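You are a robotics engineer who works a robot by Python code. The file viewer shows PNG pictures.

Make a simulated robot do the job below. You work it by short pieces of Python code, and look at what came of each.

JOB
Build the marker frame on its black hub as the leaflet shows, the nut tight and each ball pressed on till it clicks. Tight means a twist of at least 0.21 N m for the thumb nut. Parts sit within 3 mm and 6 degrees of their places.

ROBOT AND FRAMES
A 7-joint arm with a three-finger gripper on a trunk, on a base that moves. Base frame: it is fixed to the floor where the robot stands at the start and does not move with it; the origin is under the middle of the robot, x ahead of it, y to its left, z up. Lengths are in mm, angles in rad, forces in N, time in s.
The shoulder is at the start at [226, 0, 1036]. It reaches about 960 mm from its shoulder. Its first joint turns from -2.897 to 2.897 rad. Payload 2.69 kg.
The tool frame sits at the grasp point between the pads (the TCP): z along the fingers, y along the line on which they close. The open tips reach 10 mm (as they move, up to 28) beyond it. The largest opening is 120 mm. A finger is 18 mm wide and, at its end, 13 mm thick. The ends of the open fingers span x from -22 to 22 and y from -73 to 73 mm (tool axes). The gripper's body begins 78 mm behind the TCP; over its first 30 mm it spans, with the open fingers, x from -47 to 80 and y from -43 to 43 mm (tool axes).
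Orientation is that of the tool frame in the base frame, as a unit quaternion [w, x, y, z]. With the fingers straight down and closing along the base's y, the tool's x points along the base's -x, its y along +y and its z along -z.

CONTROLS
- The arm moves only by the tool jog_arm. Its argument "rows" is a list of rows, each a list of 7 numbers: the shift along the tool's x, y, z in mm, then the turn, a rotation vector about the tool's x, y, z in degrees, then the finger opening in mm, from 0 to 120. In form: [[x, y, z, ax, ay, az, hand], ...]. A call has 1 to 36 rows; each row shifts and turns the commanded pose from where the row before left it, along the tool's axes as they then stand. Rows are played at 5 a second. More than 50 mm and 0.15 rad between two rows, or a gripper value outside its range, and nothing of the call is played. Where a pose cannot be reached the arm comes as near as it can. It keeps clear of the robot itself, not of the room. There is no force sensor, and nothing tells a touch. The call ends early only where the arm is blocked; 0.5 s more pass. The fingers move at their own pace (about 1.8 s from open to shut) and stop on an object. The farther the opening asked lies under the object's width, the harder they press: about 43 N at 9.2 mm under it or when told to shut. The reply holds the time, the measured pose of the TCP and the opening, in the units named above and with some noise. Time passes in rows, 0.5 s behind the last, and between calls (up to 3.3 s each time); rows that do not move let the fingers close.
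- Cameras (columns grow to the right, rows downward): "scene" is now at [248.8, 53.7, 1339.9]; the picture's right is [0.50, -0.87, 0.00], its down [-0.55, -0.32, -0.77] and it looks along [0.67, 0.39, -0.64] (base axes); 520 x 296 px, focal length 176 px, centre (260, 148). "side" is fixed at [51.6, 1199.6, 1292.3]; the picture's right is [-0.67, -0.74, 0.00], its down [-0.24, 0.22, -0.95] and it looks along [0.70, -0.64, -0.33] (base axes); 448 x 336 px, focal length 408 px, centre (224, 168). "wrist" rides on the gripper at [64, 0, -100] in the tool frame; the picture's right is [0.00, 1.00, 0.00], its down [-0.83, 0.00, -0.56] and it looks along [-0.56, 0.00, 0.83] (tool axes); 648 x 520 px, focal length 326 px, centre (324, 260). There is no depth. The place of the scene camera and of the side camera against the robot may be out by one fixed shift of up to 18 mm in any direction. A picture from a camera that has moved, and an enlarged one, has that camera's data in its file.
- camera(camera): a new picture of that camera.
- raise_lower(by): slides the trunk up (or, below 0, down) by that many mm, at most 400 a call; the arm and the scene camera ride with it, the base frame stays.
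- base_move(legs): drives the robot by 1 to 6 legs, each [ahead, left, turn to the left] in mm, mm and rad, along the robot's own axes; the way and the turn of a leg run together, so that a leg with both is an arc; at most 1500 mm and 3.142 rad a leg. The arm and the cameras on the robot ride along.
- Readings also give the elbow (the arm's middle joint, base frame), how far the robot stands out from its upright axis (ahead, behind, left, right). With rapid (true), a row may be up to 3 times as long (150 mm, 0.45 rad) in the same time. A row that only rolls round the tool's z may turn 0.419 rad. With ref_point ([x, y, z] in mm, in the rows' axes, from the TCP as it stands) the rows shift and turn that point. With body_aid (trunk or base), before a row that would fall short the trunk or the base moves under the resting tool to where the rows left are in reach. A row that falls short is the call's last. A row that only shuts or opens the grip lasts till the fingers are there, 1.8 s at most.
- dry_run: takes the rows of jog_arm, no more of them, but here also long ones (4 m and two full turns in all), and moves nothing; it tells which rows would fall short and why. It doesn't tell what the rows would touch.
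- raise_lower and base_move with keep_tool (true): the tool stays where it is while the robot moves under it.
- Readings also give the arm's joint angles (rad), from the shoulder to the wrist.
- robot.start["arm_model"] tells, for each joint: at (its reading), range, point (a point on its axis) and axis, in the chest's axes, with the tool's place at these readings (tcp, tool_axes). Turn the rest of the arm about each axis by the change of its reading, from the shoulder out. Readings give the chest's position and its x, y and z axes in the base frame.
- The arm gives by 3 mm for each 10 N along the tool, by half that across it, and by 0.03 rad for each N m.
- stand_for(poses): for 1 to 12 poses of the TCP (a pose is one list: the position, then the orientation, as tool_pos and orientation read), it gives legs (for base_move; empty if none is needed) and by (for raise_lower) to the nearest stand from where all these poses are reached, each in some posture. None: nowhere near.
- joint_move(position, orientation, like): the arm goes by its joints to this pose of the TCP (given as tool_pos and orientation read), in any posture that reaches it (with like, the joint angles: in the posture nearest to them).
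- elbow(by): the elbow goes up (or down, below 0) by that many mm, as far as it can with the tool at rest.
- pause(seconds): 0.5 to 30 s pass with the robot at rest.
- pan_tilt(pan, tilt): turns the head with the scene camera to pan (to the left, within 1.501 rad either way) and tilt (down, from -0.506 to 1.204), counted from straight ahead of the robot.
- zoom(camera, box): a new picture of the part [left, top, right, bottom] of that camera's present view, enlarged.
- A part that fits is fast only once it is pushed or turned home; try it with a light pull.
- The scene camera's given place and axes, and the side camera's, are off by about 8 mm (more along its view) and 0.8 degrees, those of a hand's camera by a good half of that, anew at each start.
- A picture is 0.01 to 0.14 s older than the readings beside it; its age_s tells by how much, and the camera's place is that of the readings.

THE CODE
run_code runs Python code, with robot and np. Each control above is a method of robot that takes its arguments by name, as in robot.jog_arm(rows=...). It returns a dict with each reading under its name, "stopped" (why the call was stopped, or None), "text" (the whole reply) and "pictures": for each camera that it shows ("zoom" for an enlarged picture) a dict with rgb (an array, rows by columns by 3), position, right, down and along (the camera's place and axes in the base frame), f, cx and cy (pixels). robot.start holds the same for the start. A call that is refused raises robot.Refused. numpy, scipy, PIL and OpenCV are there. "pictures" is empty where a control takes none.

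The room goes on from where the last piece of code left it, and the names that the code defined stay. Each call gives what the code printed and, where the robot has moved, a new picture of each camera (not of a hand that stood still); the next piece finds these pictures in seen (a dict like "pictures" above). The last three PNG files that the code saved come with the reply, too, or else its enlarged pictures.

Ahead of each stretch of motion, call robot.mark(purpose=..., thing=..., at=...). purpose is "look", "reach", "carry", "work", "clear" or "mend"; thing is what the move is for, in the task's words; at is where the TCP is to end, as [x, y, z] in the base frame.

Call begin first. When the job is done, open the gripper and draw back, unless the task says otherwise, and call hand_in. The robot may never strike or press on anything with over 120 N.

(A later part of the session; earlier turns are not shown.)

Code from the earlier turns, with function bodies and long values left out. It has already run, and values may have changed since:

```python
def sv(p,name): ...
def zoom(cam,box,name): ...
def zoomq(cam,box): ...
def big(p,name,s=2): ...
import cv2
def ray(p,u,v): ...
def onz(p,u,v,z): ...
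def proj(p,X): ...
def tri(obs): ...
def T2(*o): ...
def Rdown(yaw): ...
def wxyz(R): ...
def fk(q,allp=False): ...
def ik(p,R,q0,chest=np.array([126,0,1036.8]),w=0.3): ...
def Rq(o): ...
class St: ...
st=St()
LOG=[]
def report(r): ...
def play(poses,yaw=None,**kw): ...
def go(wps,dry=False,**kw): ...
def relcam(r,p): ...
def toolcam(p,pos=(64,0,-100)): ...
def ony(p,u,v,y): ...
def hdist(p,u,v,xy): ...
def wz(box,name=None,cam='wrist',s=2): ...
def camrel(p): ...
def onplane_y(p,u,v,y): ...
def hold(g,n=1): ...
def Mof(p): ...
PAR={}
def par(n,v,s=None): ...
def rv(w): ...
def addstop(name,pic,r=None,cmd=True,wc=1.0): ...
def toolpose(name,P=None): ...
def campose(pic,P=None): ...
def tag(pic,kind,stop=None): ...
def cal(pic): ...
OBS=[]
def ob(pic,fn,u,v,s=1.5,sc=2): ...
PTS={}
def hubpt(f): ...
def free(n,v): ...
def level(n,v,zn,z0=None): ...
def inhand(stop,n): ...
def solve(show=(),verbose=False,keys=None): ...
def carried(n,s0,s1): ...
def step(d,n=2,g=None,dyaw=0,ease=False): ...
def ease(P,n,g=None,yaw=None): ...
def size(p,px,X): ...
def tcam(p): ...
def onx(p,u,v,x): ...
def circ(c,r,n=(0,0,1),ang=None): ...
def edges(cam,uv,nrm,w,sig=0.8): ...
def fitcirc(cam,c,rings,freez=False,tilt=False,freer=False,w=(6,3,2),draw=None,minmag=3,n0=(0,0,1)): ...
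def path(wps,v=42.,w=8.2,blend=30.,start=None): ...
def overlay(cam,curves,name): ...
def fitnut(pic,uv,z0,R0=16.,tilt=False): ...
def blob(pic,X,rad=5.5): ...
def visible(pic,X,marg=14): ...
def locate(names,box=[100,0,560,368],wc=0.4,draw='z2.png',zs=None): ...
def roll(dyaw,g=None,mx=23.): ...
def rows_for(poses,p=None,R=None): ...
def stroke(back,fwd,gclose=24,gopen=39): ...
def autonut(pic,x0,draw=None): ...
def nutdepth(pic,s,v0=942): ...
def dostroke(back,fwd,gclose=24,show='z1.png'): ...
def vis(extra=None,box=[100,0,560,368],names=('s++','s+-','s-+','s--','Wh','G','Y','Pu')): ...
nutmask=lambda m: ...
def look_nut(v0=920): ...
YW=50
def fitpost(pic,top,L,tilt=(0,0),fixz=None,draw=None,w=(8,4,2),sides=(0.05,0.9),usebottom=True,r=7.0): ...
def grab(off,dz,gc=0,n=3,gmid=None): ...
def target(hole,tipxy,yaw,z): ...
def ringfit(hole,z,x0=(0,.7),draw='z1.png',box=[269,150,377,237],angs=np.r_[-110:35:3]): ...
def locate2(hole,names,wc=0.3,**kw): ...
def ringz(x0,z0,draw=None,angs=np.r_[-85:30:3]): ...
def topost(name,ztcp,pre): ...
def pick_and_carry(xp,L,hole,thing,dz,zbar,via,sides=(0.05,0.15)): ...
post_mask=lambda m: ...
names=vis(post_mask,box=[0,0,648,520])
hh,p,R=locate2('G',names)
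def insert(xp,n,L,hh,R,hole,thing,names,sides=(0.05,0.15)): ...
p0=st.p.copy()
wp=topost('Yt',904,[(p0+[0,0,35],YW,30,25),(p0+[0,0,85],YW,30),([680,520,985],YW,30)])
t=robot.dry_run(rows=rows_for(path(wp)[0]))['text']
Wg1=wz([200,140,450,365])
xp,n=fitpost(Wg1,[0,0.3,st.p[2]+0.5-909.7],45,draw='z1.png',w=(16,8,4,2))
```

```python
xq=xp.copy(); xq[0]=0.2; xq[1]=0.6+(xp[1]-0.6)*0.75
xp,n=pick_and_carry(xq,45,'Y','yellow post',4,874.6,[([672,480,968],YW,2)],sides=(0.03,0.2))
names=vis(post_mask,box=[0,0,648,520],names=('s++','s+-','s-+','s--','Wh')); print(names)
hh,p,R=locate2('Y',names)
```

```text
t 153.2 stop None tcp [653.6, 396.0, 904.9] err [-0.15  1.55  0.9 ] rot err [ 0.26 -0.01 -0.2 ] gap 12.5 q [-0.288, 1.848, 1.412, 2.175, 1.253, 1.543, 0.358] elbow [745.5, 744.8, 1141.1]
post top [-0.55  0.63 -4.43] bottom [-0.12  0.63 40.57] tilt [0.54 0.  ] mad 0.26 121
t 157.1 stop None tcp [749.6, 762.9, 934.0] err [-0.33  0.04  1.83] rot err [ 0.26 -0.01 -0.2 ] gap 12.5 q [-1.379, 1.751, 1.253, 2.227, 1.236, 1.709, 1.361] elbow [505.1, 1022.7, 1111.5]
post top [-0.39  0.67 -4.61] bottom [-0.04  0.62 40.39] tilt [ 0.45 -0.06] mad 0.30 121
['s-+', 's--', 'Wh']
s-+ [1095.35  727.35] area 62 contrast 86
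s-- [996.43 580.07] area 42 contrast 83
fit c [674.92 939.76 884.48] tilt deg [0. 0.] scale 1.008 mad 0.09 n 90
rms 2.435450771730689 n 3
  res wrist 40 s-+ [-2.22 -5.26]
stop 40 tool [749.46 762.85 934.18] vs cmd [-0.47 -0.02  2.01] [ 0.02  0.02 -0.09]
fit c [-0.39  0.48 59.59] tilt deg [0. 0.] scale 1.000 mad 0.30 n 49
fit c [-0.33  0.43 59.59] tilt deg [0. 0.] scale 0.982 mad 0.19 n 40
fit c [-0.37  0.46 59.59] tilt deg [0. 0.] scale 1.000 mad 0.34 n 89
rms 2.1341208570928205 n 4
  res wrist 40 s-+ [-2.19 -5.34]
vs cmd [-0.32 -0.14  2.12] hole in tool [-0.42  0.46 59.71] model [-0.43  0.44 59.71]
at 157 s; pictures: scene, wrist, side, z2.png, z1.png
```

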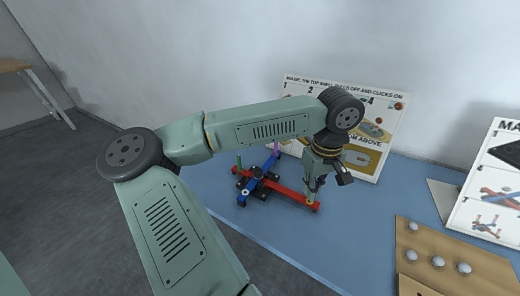

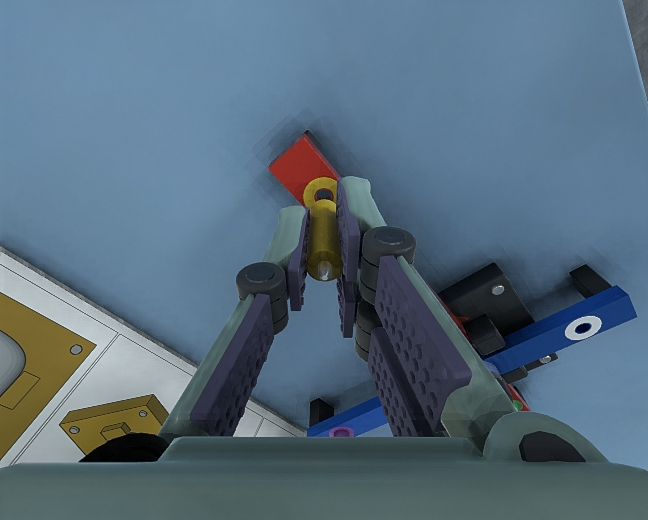

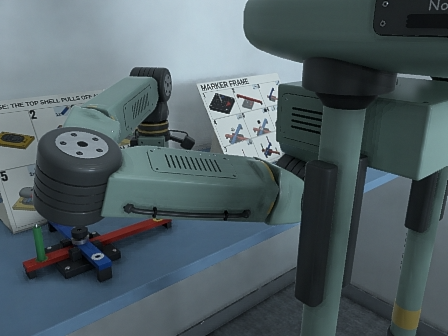

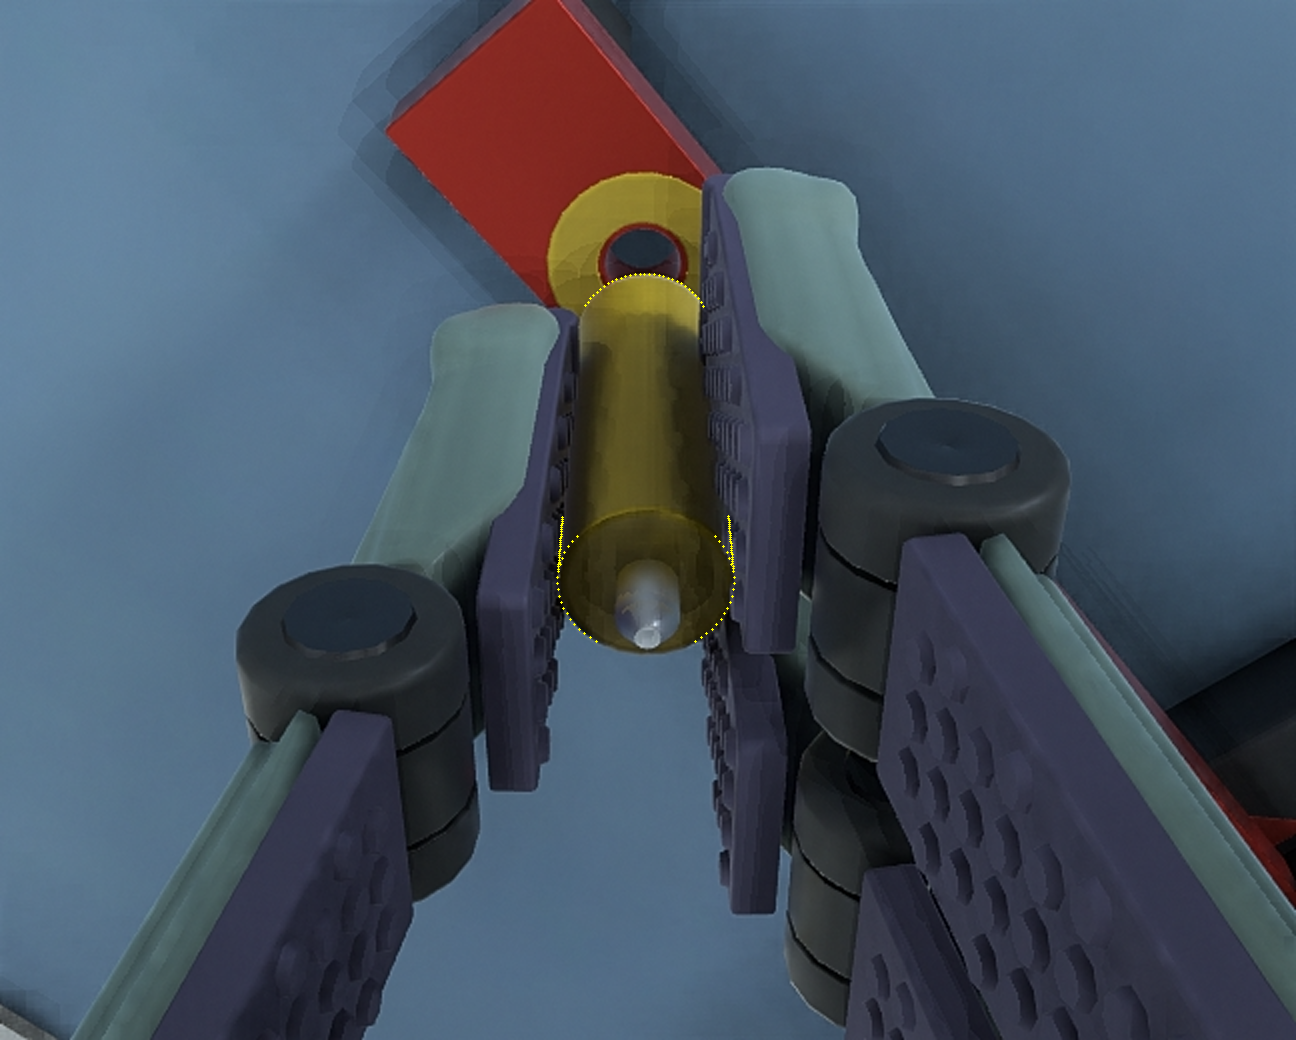

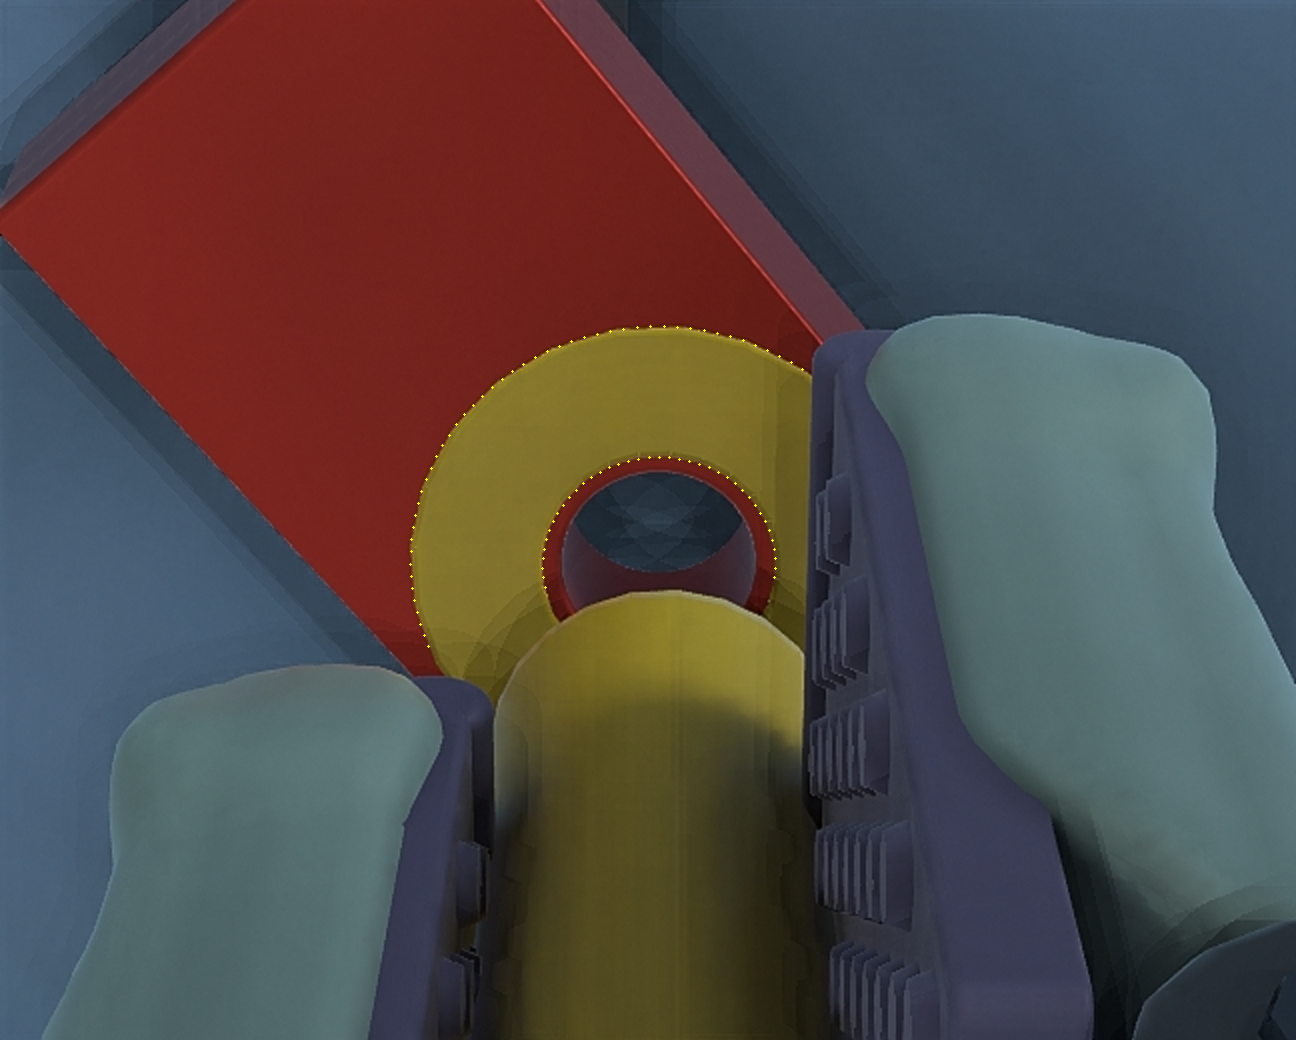

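```python
OBS[:]=[o for o in OBS if not(o[0]['stop']=='40' and o[5]=='s-+')]
xp,n=insert(xp,n,45,hh,R,'Y','yellow post',['s--','Wh'],sides=(0.03,0.2))
Dp=wz([125,190,200,246],'z2.png','side')
```

```text
[ 0.37  0.18 -0.  ] 19.32037773309692
t 159.3 stop None tcp [751.3, 764.2, 915.2] err [1.   1.15 3.35] rot err [ 0.15 -0.06 -0.2 ] gap 12.5 q [-1.382, 1.724, 1.297, 2.246, 1.279, 1.684, 1.361] elbow [506.1, 1023.3, 1100.5]
fit c [ 0.11  0.6  40.39] tilt deg [0. 0.] scale 1.000 mad 0.31 n 35
ring z if on the post axis 40.78
s-- [1025.83  618.77] area 40 contrast 67
fit c [675.1  941.33 884.48] tilt deg [0. 0.] scale 1.011 mad 0.10 n 90
rms 0.31168819173070844 n 2
stop 41 tool [749.94 763.75 914.78] vs cmd [-0.36  0.7   2.93] [ 0.   -0.1  -0.08]
hole in tool [ 0.61  0.12 40.19]
post top [-0.45  0.69 -4.56] bottom [-0.11  0.64 40.44] tilt [ 0.43 -0.06] mad 0.30 121
at 159 s; pictures: scene, wrist, side, z1.png, z2.png
```

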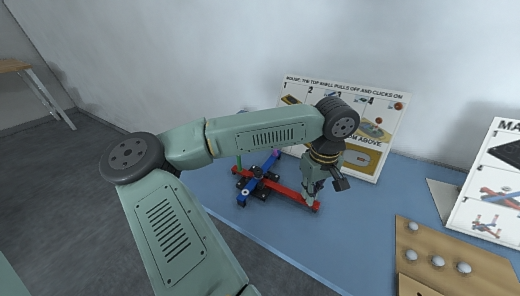

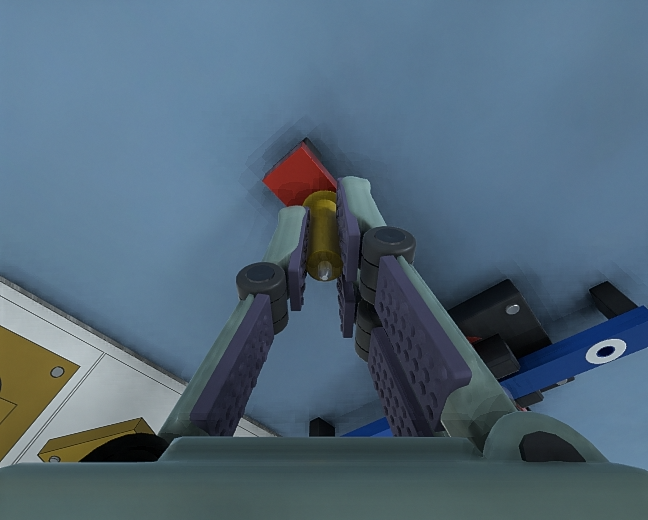

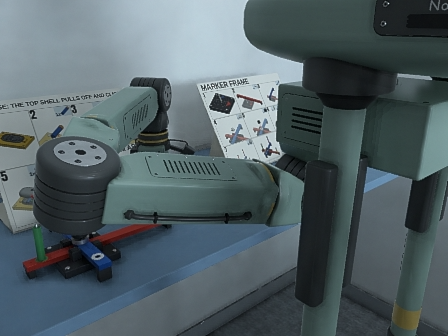

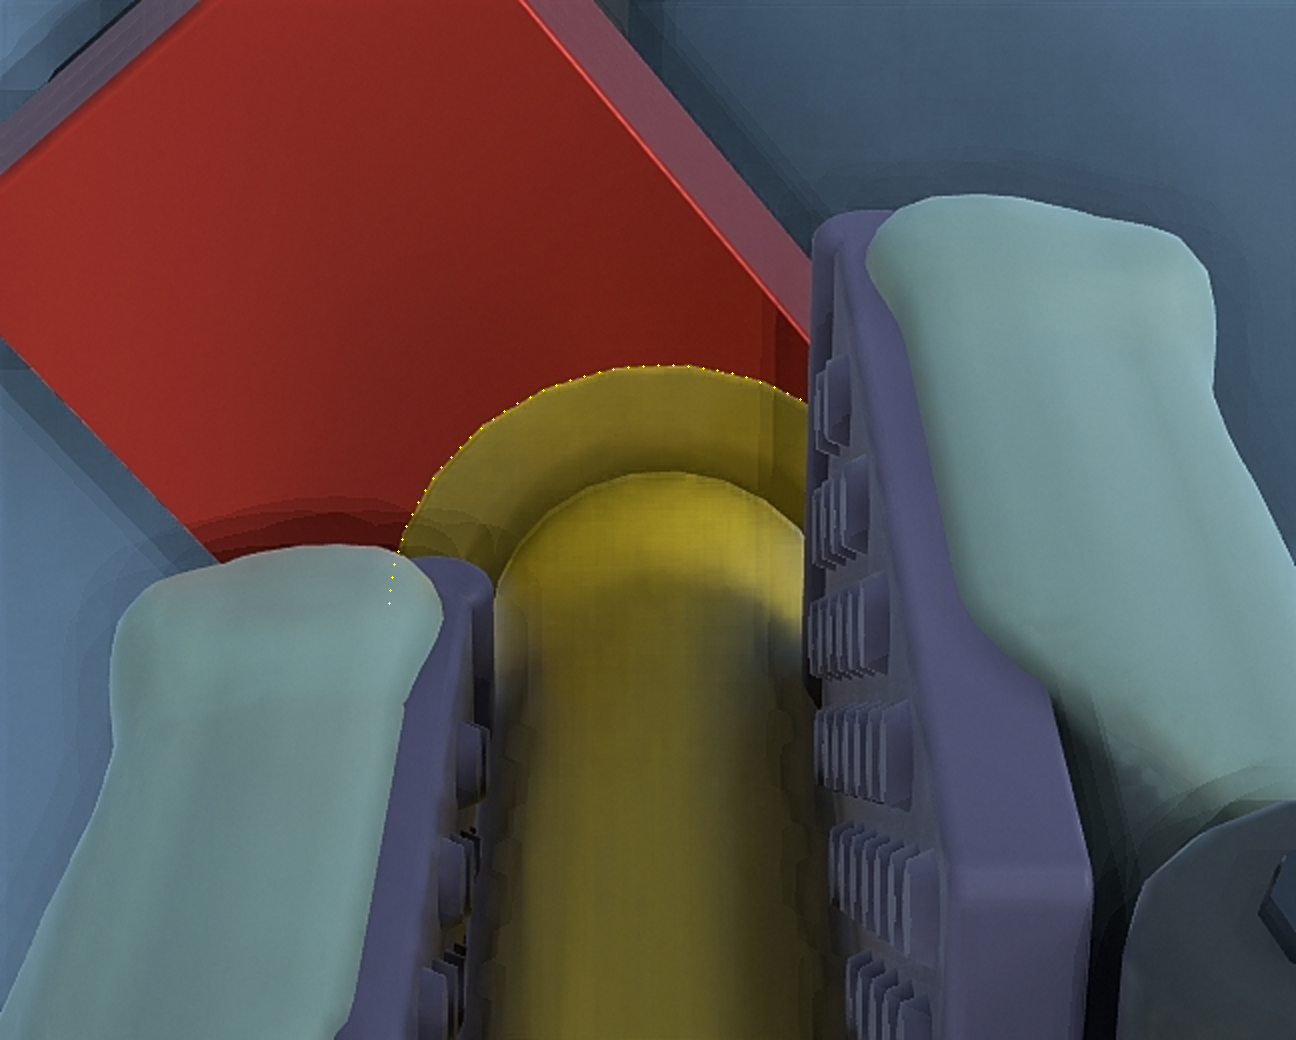

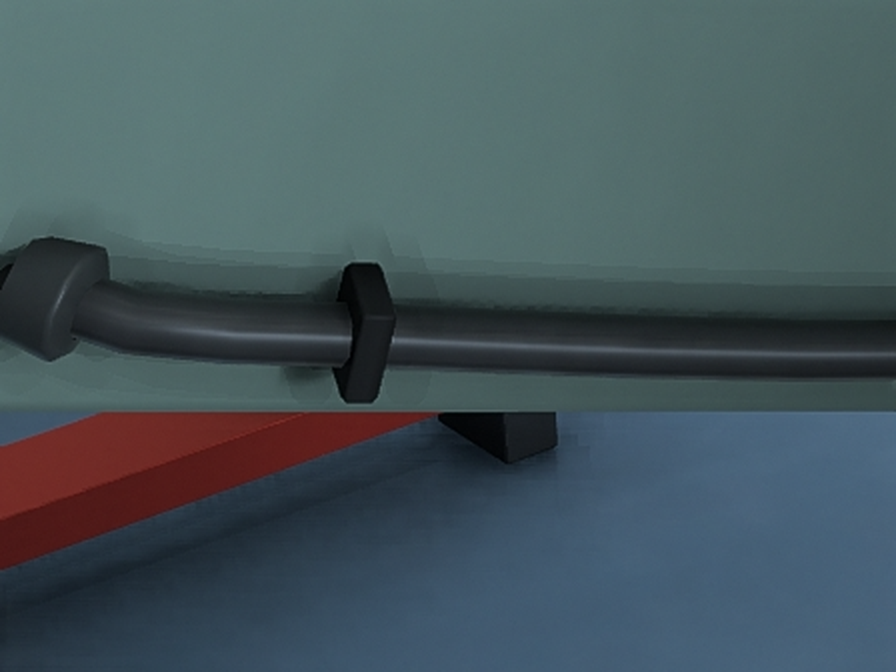

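```python
p0=st.p.copy(); robot.mark(purpose='clear',thing='yellow post',at=list(map(float,p0+[0,0,70])))
r=play(hold(28))
wp=topost('Wt',897,[(p0+[0,0,30],YW,30,25),(p0+[0,0,70],YW,30),([675,450,965],YW,30)])
t=robot.dry_run(rows=rows_for(path(wp)[0]))['text']; assert 'every row' in t,t
robot.mark(purpose='reach',thing='white post',at=[652,342.6,897])
r=go(wp)
Wg1=wz([200,140,450,365])
xp,n=fitpost(Wg1,[0,0.0,st.p[2]+0.5-889.9],25,draw='z1.png',w=(16,8,4,2))
Dp=wz([10,170,190,285],'z2.png','side')
```

```text
t 160.1 stop None tcp [749.8, 765.0, 914.4] err [-0.5   1.95  2.55] rot err [ 0.05 -0.1  -0.2 ] gap 27.9 q [-1.388, 1.723, 1.299, 2.25, 1.283, 1.682, 1.361] elbow [503.1, 1025.3, 1100.4]
t 164.0 stop None tcp [651.8, 342.5, 902.4] err [-0.73  0.3   1.4 ] rot err [ 0.1  -0.21 -0.2 ] gap 29.3 q [-0.131, 1.854, 1.47, 2.049, 1.278, 1.531, 0.333] elbow [744.6, 688.8, 1140.9]
post top [-0.79 -0.37 11.92] bottom [-0.45 -0.35 36.92] tilt [0.78 0.05] mad 0.14 121
at 164 s; pictures: scene, wrist, side, z1.png, z2.png
```

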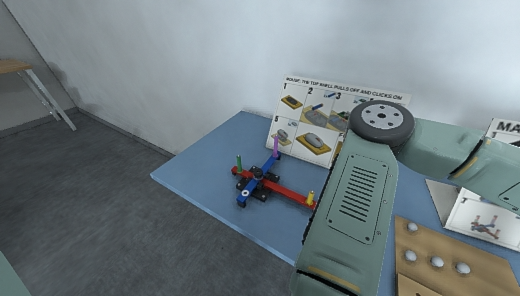

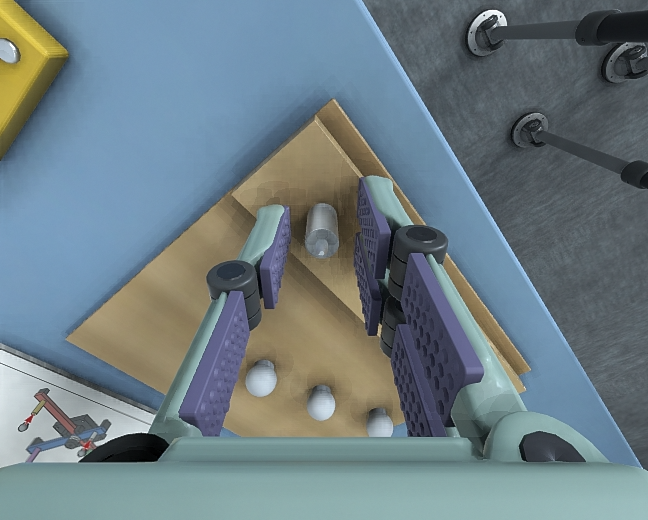

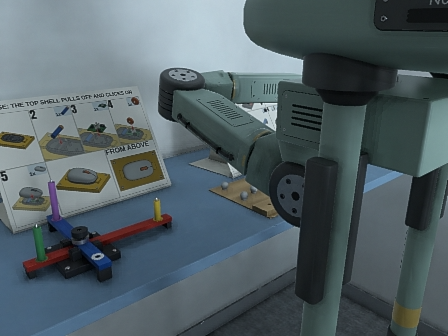

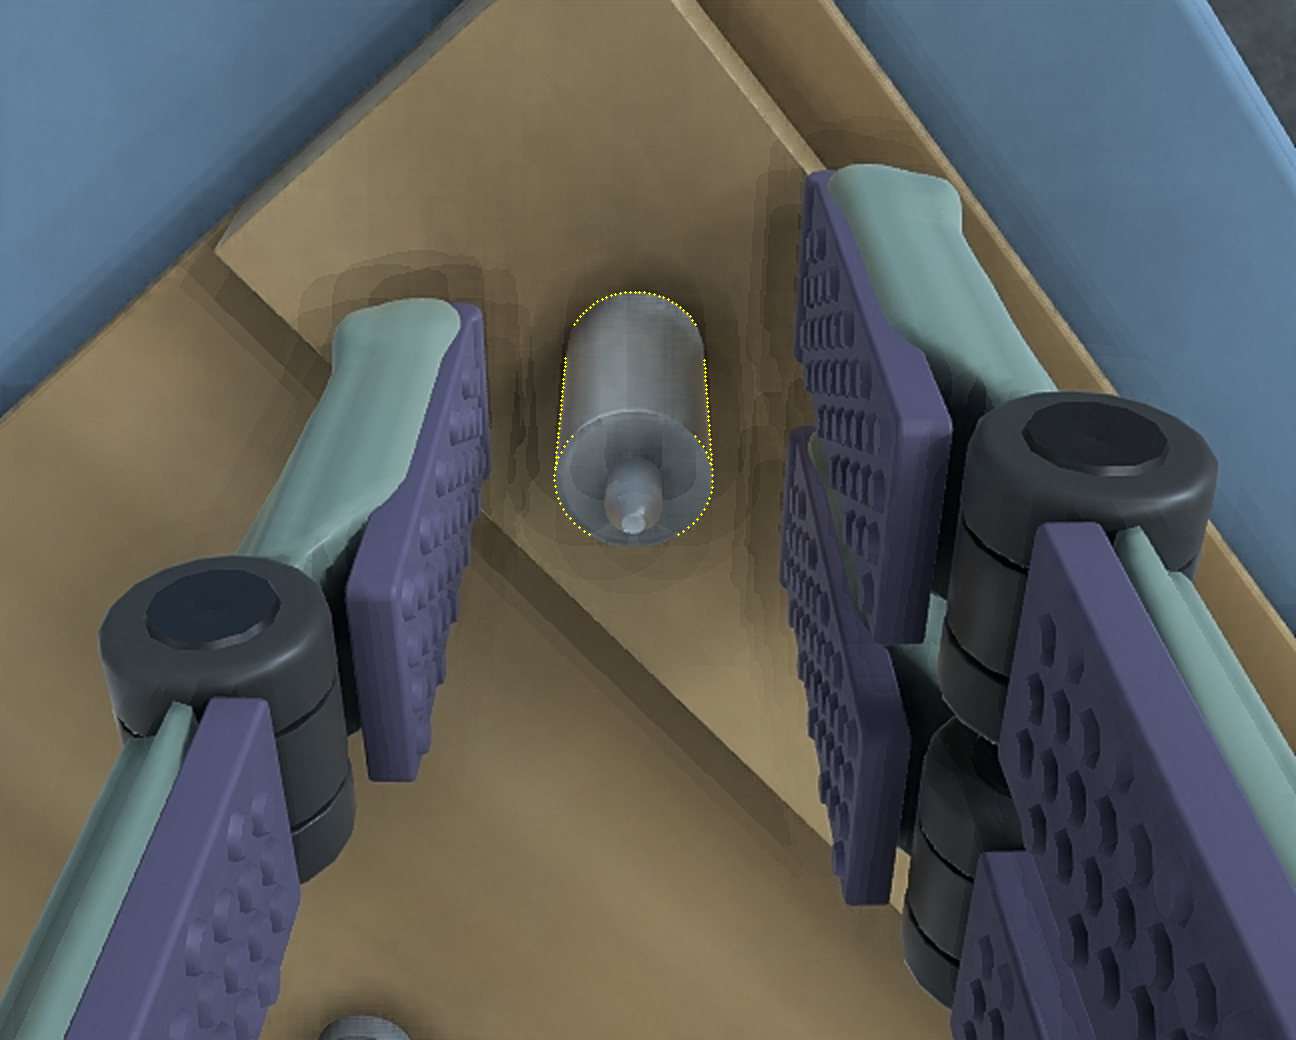

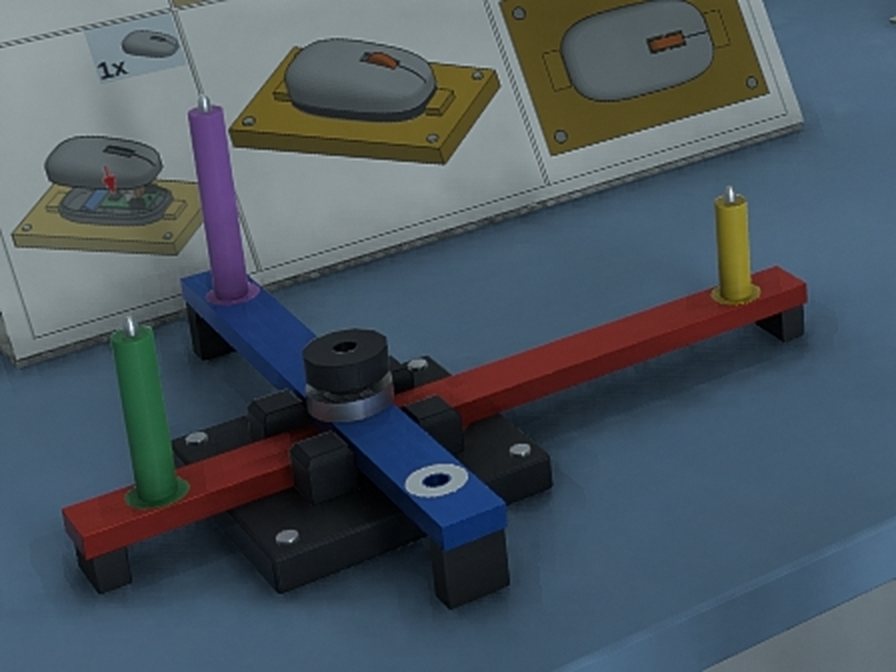

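```python
xq=xp.copy(); xq[0]=-0.5; xq[1]=0.6+(xp[1]-0.6)*0.75
xp,n=pick_and_carry(xq,25,'Wh','white post',4,884.5,[([665,430,972],YW,2),([685,690,980],YW,2)],sides=(0.05,0.3))
names=vis(post_mask,box=[0,0,648,520],names=('s++','s+-','s-+','s--')); print(names)
hh,p,R=locate2('Wh',[a for a in names if a!='s++'])
```

```text
t 165.6 stop None tcp [653.2, 343.4, 899.0] err [-0.25  1.24  2.  ] rot err [ 0.1  -0.21 -0.2 ] gap 12.9 q [-0.133, 1.848, 1.477, 2.053, 1.283, 1.525, 0.335] elbow [750.7, 692.9, 1143.8]
post top [2.59 0.74 5.35] bottom [ 2.02  0.51 30.35] tilt [-1.3  -0.52] mad 0.27 120
t 170.5 stop None tcp [677.2, 940.1, 932.8] err [-0.18 -0.29  0.95] rot err [ 0.1  -0.21 -0.2 ] gap 12.9 q [-1.874, 1.738, 1.274, 2.173, 1.265, 1.712, 1.916] elbow [333.5, 1029.3, 1106.5]
post top [3.88 0.57 3.88] bottom [ 2.57  0.49 28.84] tilt [-3.01 -0.2 ] mad 0.43 120
['s+-', 's--']
s+- [247.85 505.74] area 44 contrast 144
s-- [445.51 313.1 ] area 48 contrast 141
rms 0.44731114502504843 n 2
stop 42 tool [676.92 940.34 933.02] vs cmd [-0.46 -0.06  1.17] [ 0.06 -0.15 -0.02]
fit c [ 1.81  0.4  48.54] tilt deg [0. 0.] scale 1.000 mad 0.28 n 47
fit c [ 1.87  0.34 48.54] tilt deg [0. 0.] scale 0.981 mad 0.16 n 40
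fit c [ 1.83  0.37 48.54] tilt deg [0. 0.] scale 1.000 mad 0.37 n 87
rms 0.28498020598338253 n 3
vs cmd [-0.35 -0.07  1.09] hole in tool [ 1.87  0.37 48.46] model [ 1.86  0.35 48.46]
at 171 s; pictures: scene, wrist, side, z2.png, z1.png
```

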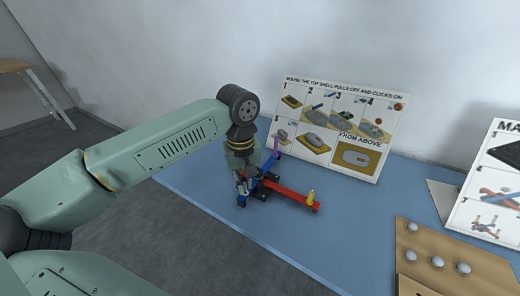

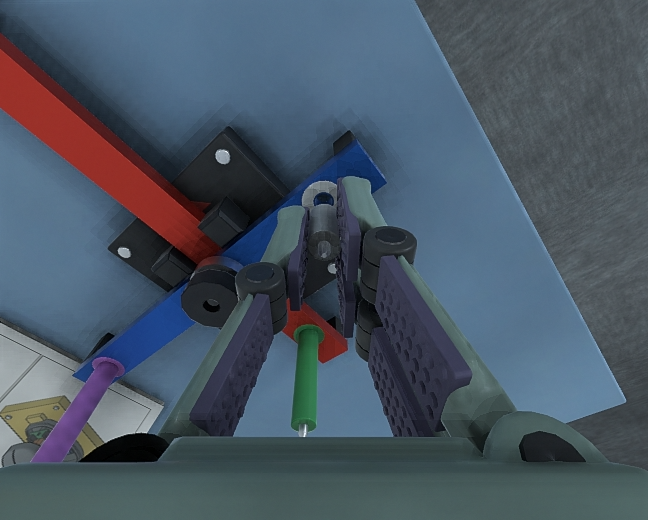

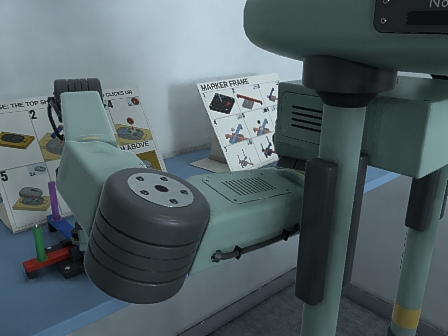

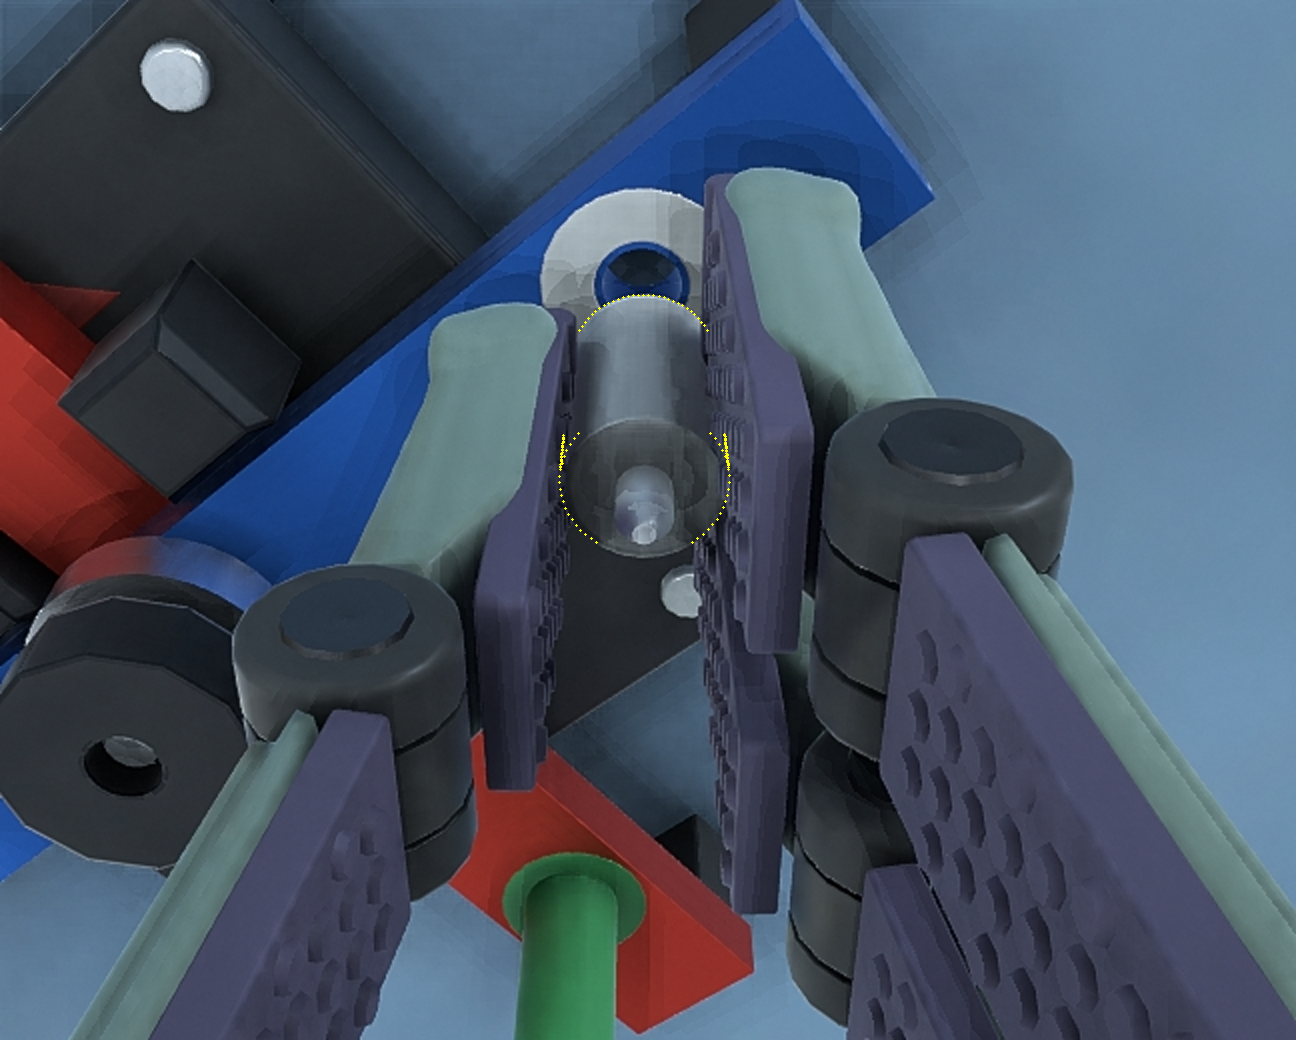

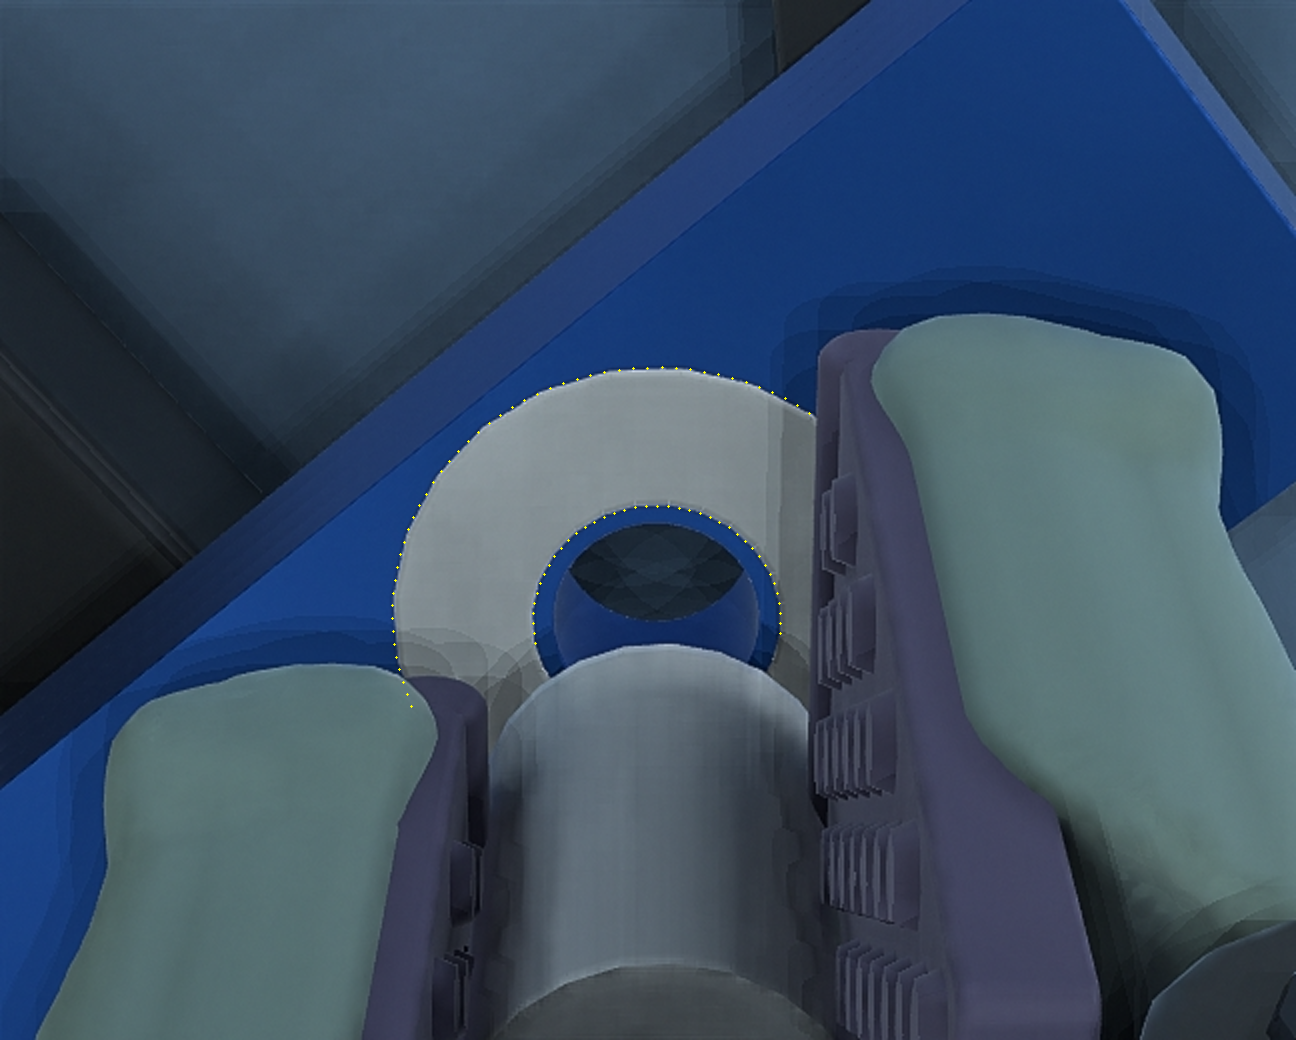

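```python
w=wz([269,190,377,277]); 
for z in (7.9,8.7):
    x,nn=fitpost(w,[0.8,0.6,z],25,fixz=(z,0.01),sides=None,w=(10,5,3),draw='z1.png')
print(LOG[-2][2]['tool_pos'],LOG[-3][2]['tool_pos'])
Cw=wz([225,160,275,205],'z2.png','scene')
```

```text
post top [0.77 0.54 7.9 ] bottom [ 0.96  0.54 32.9 ] tilt [0.44 0.01] mad 0.37 70
post top [0.21 0.53 8.7 ] bottom [ 0.65  0.54 33.69] tilt [0.99 0.04] mad 0.37 70
[653.2, 343.4, 899.0] [651.8, 342.5, 902.4]
at 171 s; pictures: z1.png, z2.png
```

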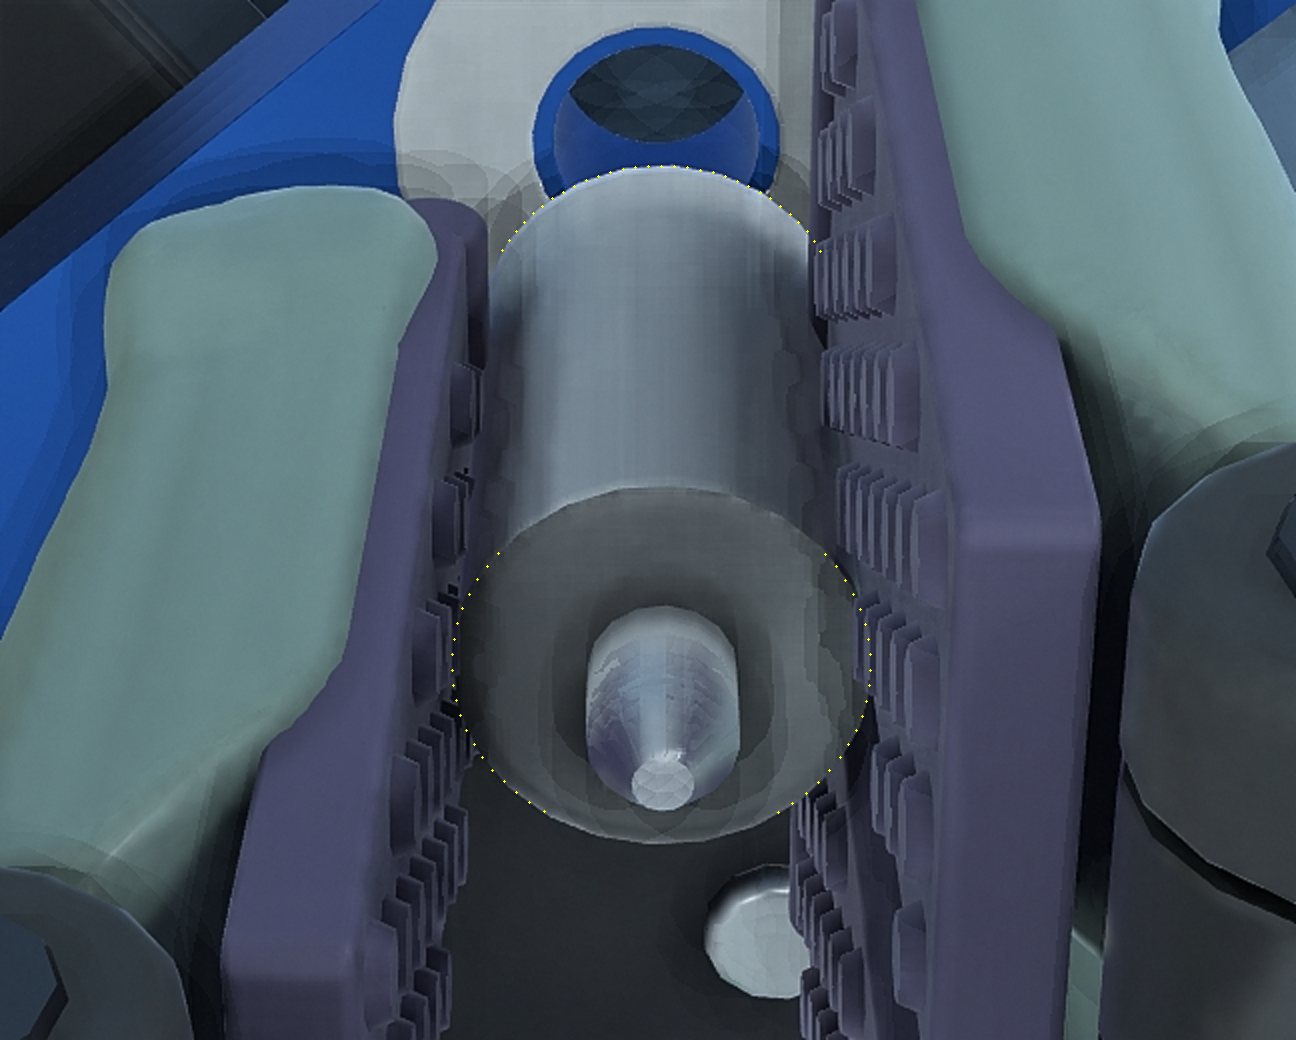

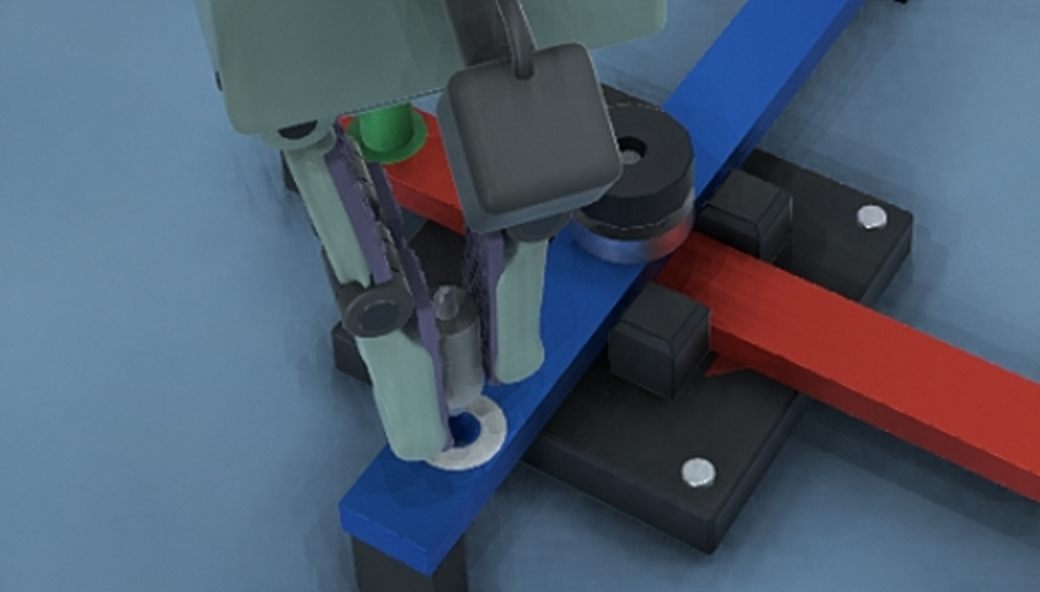

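```python
b=np.array([0.78,0.54,33.4]); d=R@np.r_[hh[:2]-b[:2],0]; gap=hh[2]-b[2]; p0=st.p+[d[0],d[1],0]; print(d,gap)
robot.mark(purpose='work',thing='white post',at=list(map(float,p0+[0,0,-gap])))
r=play([(p0+[0,0,-dz],st.R,2) for dz in (1.5,4,7,10,gap-2,gap+1,gap+4,gap+6,gap+3.5,gap+1)])
ringz(b[:2],b[2],draw='z1.png',angs=np.r_[-55:35:3])
p,R,pic=locate(['s+-','s--'],box=[0,0,648,520],wc=0.02,draw=None); print('hole in tool',R.T@(PTS['Wh'](PAR)-p))
Cw=wz([225,160,275,205],'z2.png','scene')
```

```text
[-0.56 -0.94 -0.  ] 15.058235590274371
t 172.7 stop None tcp [677.3, 940.2, 918.0] err [0.48 0.75 2.21] rot err [ 0.2  -0.16 -0.2 ] gap 12.9 q [-1.88, 1.733, 1.312, 2.19, 1.29, 1.681, 1.915] elbow [330.6, 1032.9, 1104.9]
fit c [ 0.96  0.58 33.4 ] tilt deg [0. 0.] scale 1.000 mad 0.27 n 30
ring z if on the post axis 33.85
s+- [220.91 537.74] area 47 contrast 140
s-- [430.3 335. ] area 46 contrast 136
rms 0.8005120539839142 n 2
stop 43 tool [676.74 939.61 917.48] vs cmd [-0.08  0.16  1.69] [ 0.16 -0.12 -0.03]
hole in tool [ 1.13  0.51 33.  ]
at 173 s; pictures: scene, wrist, side, z1.png, z2.png
```

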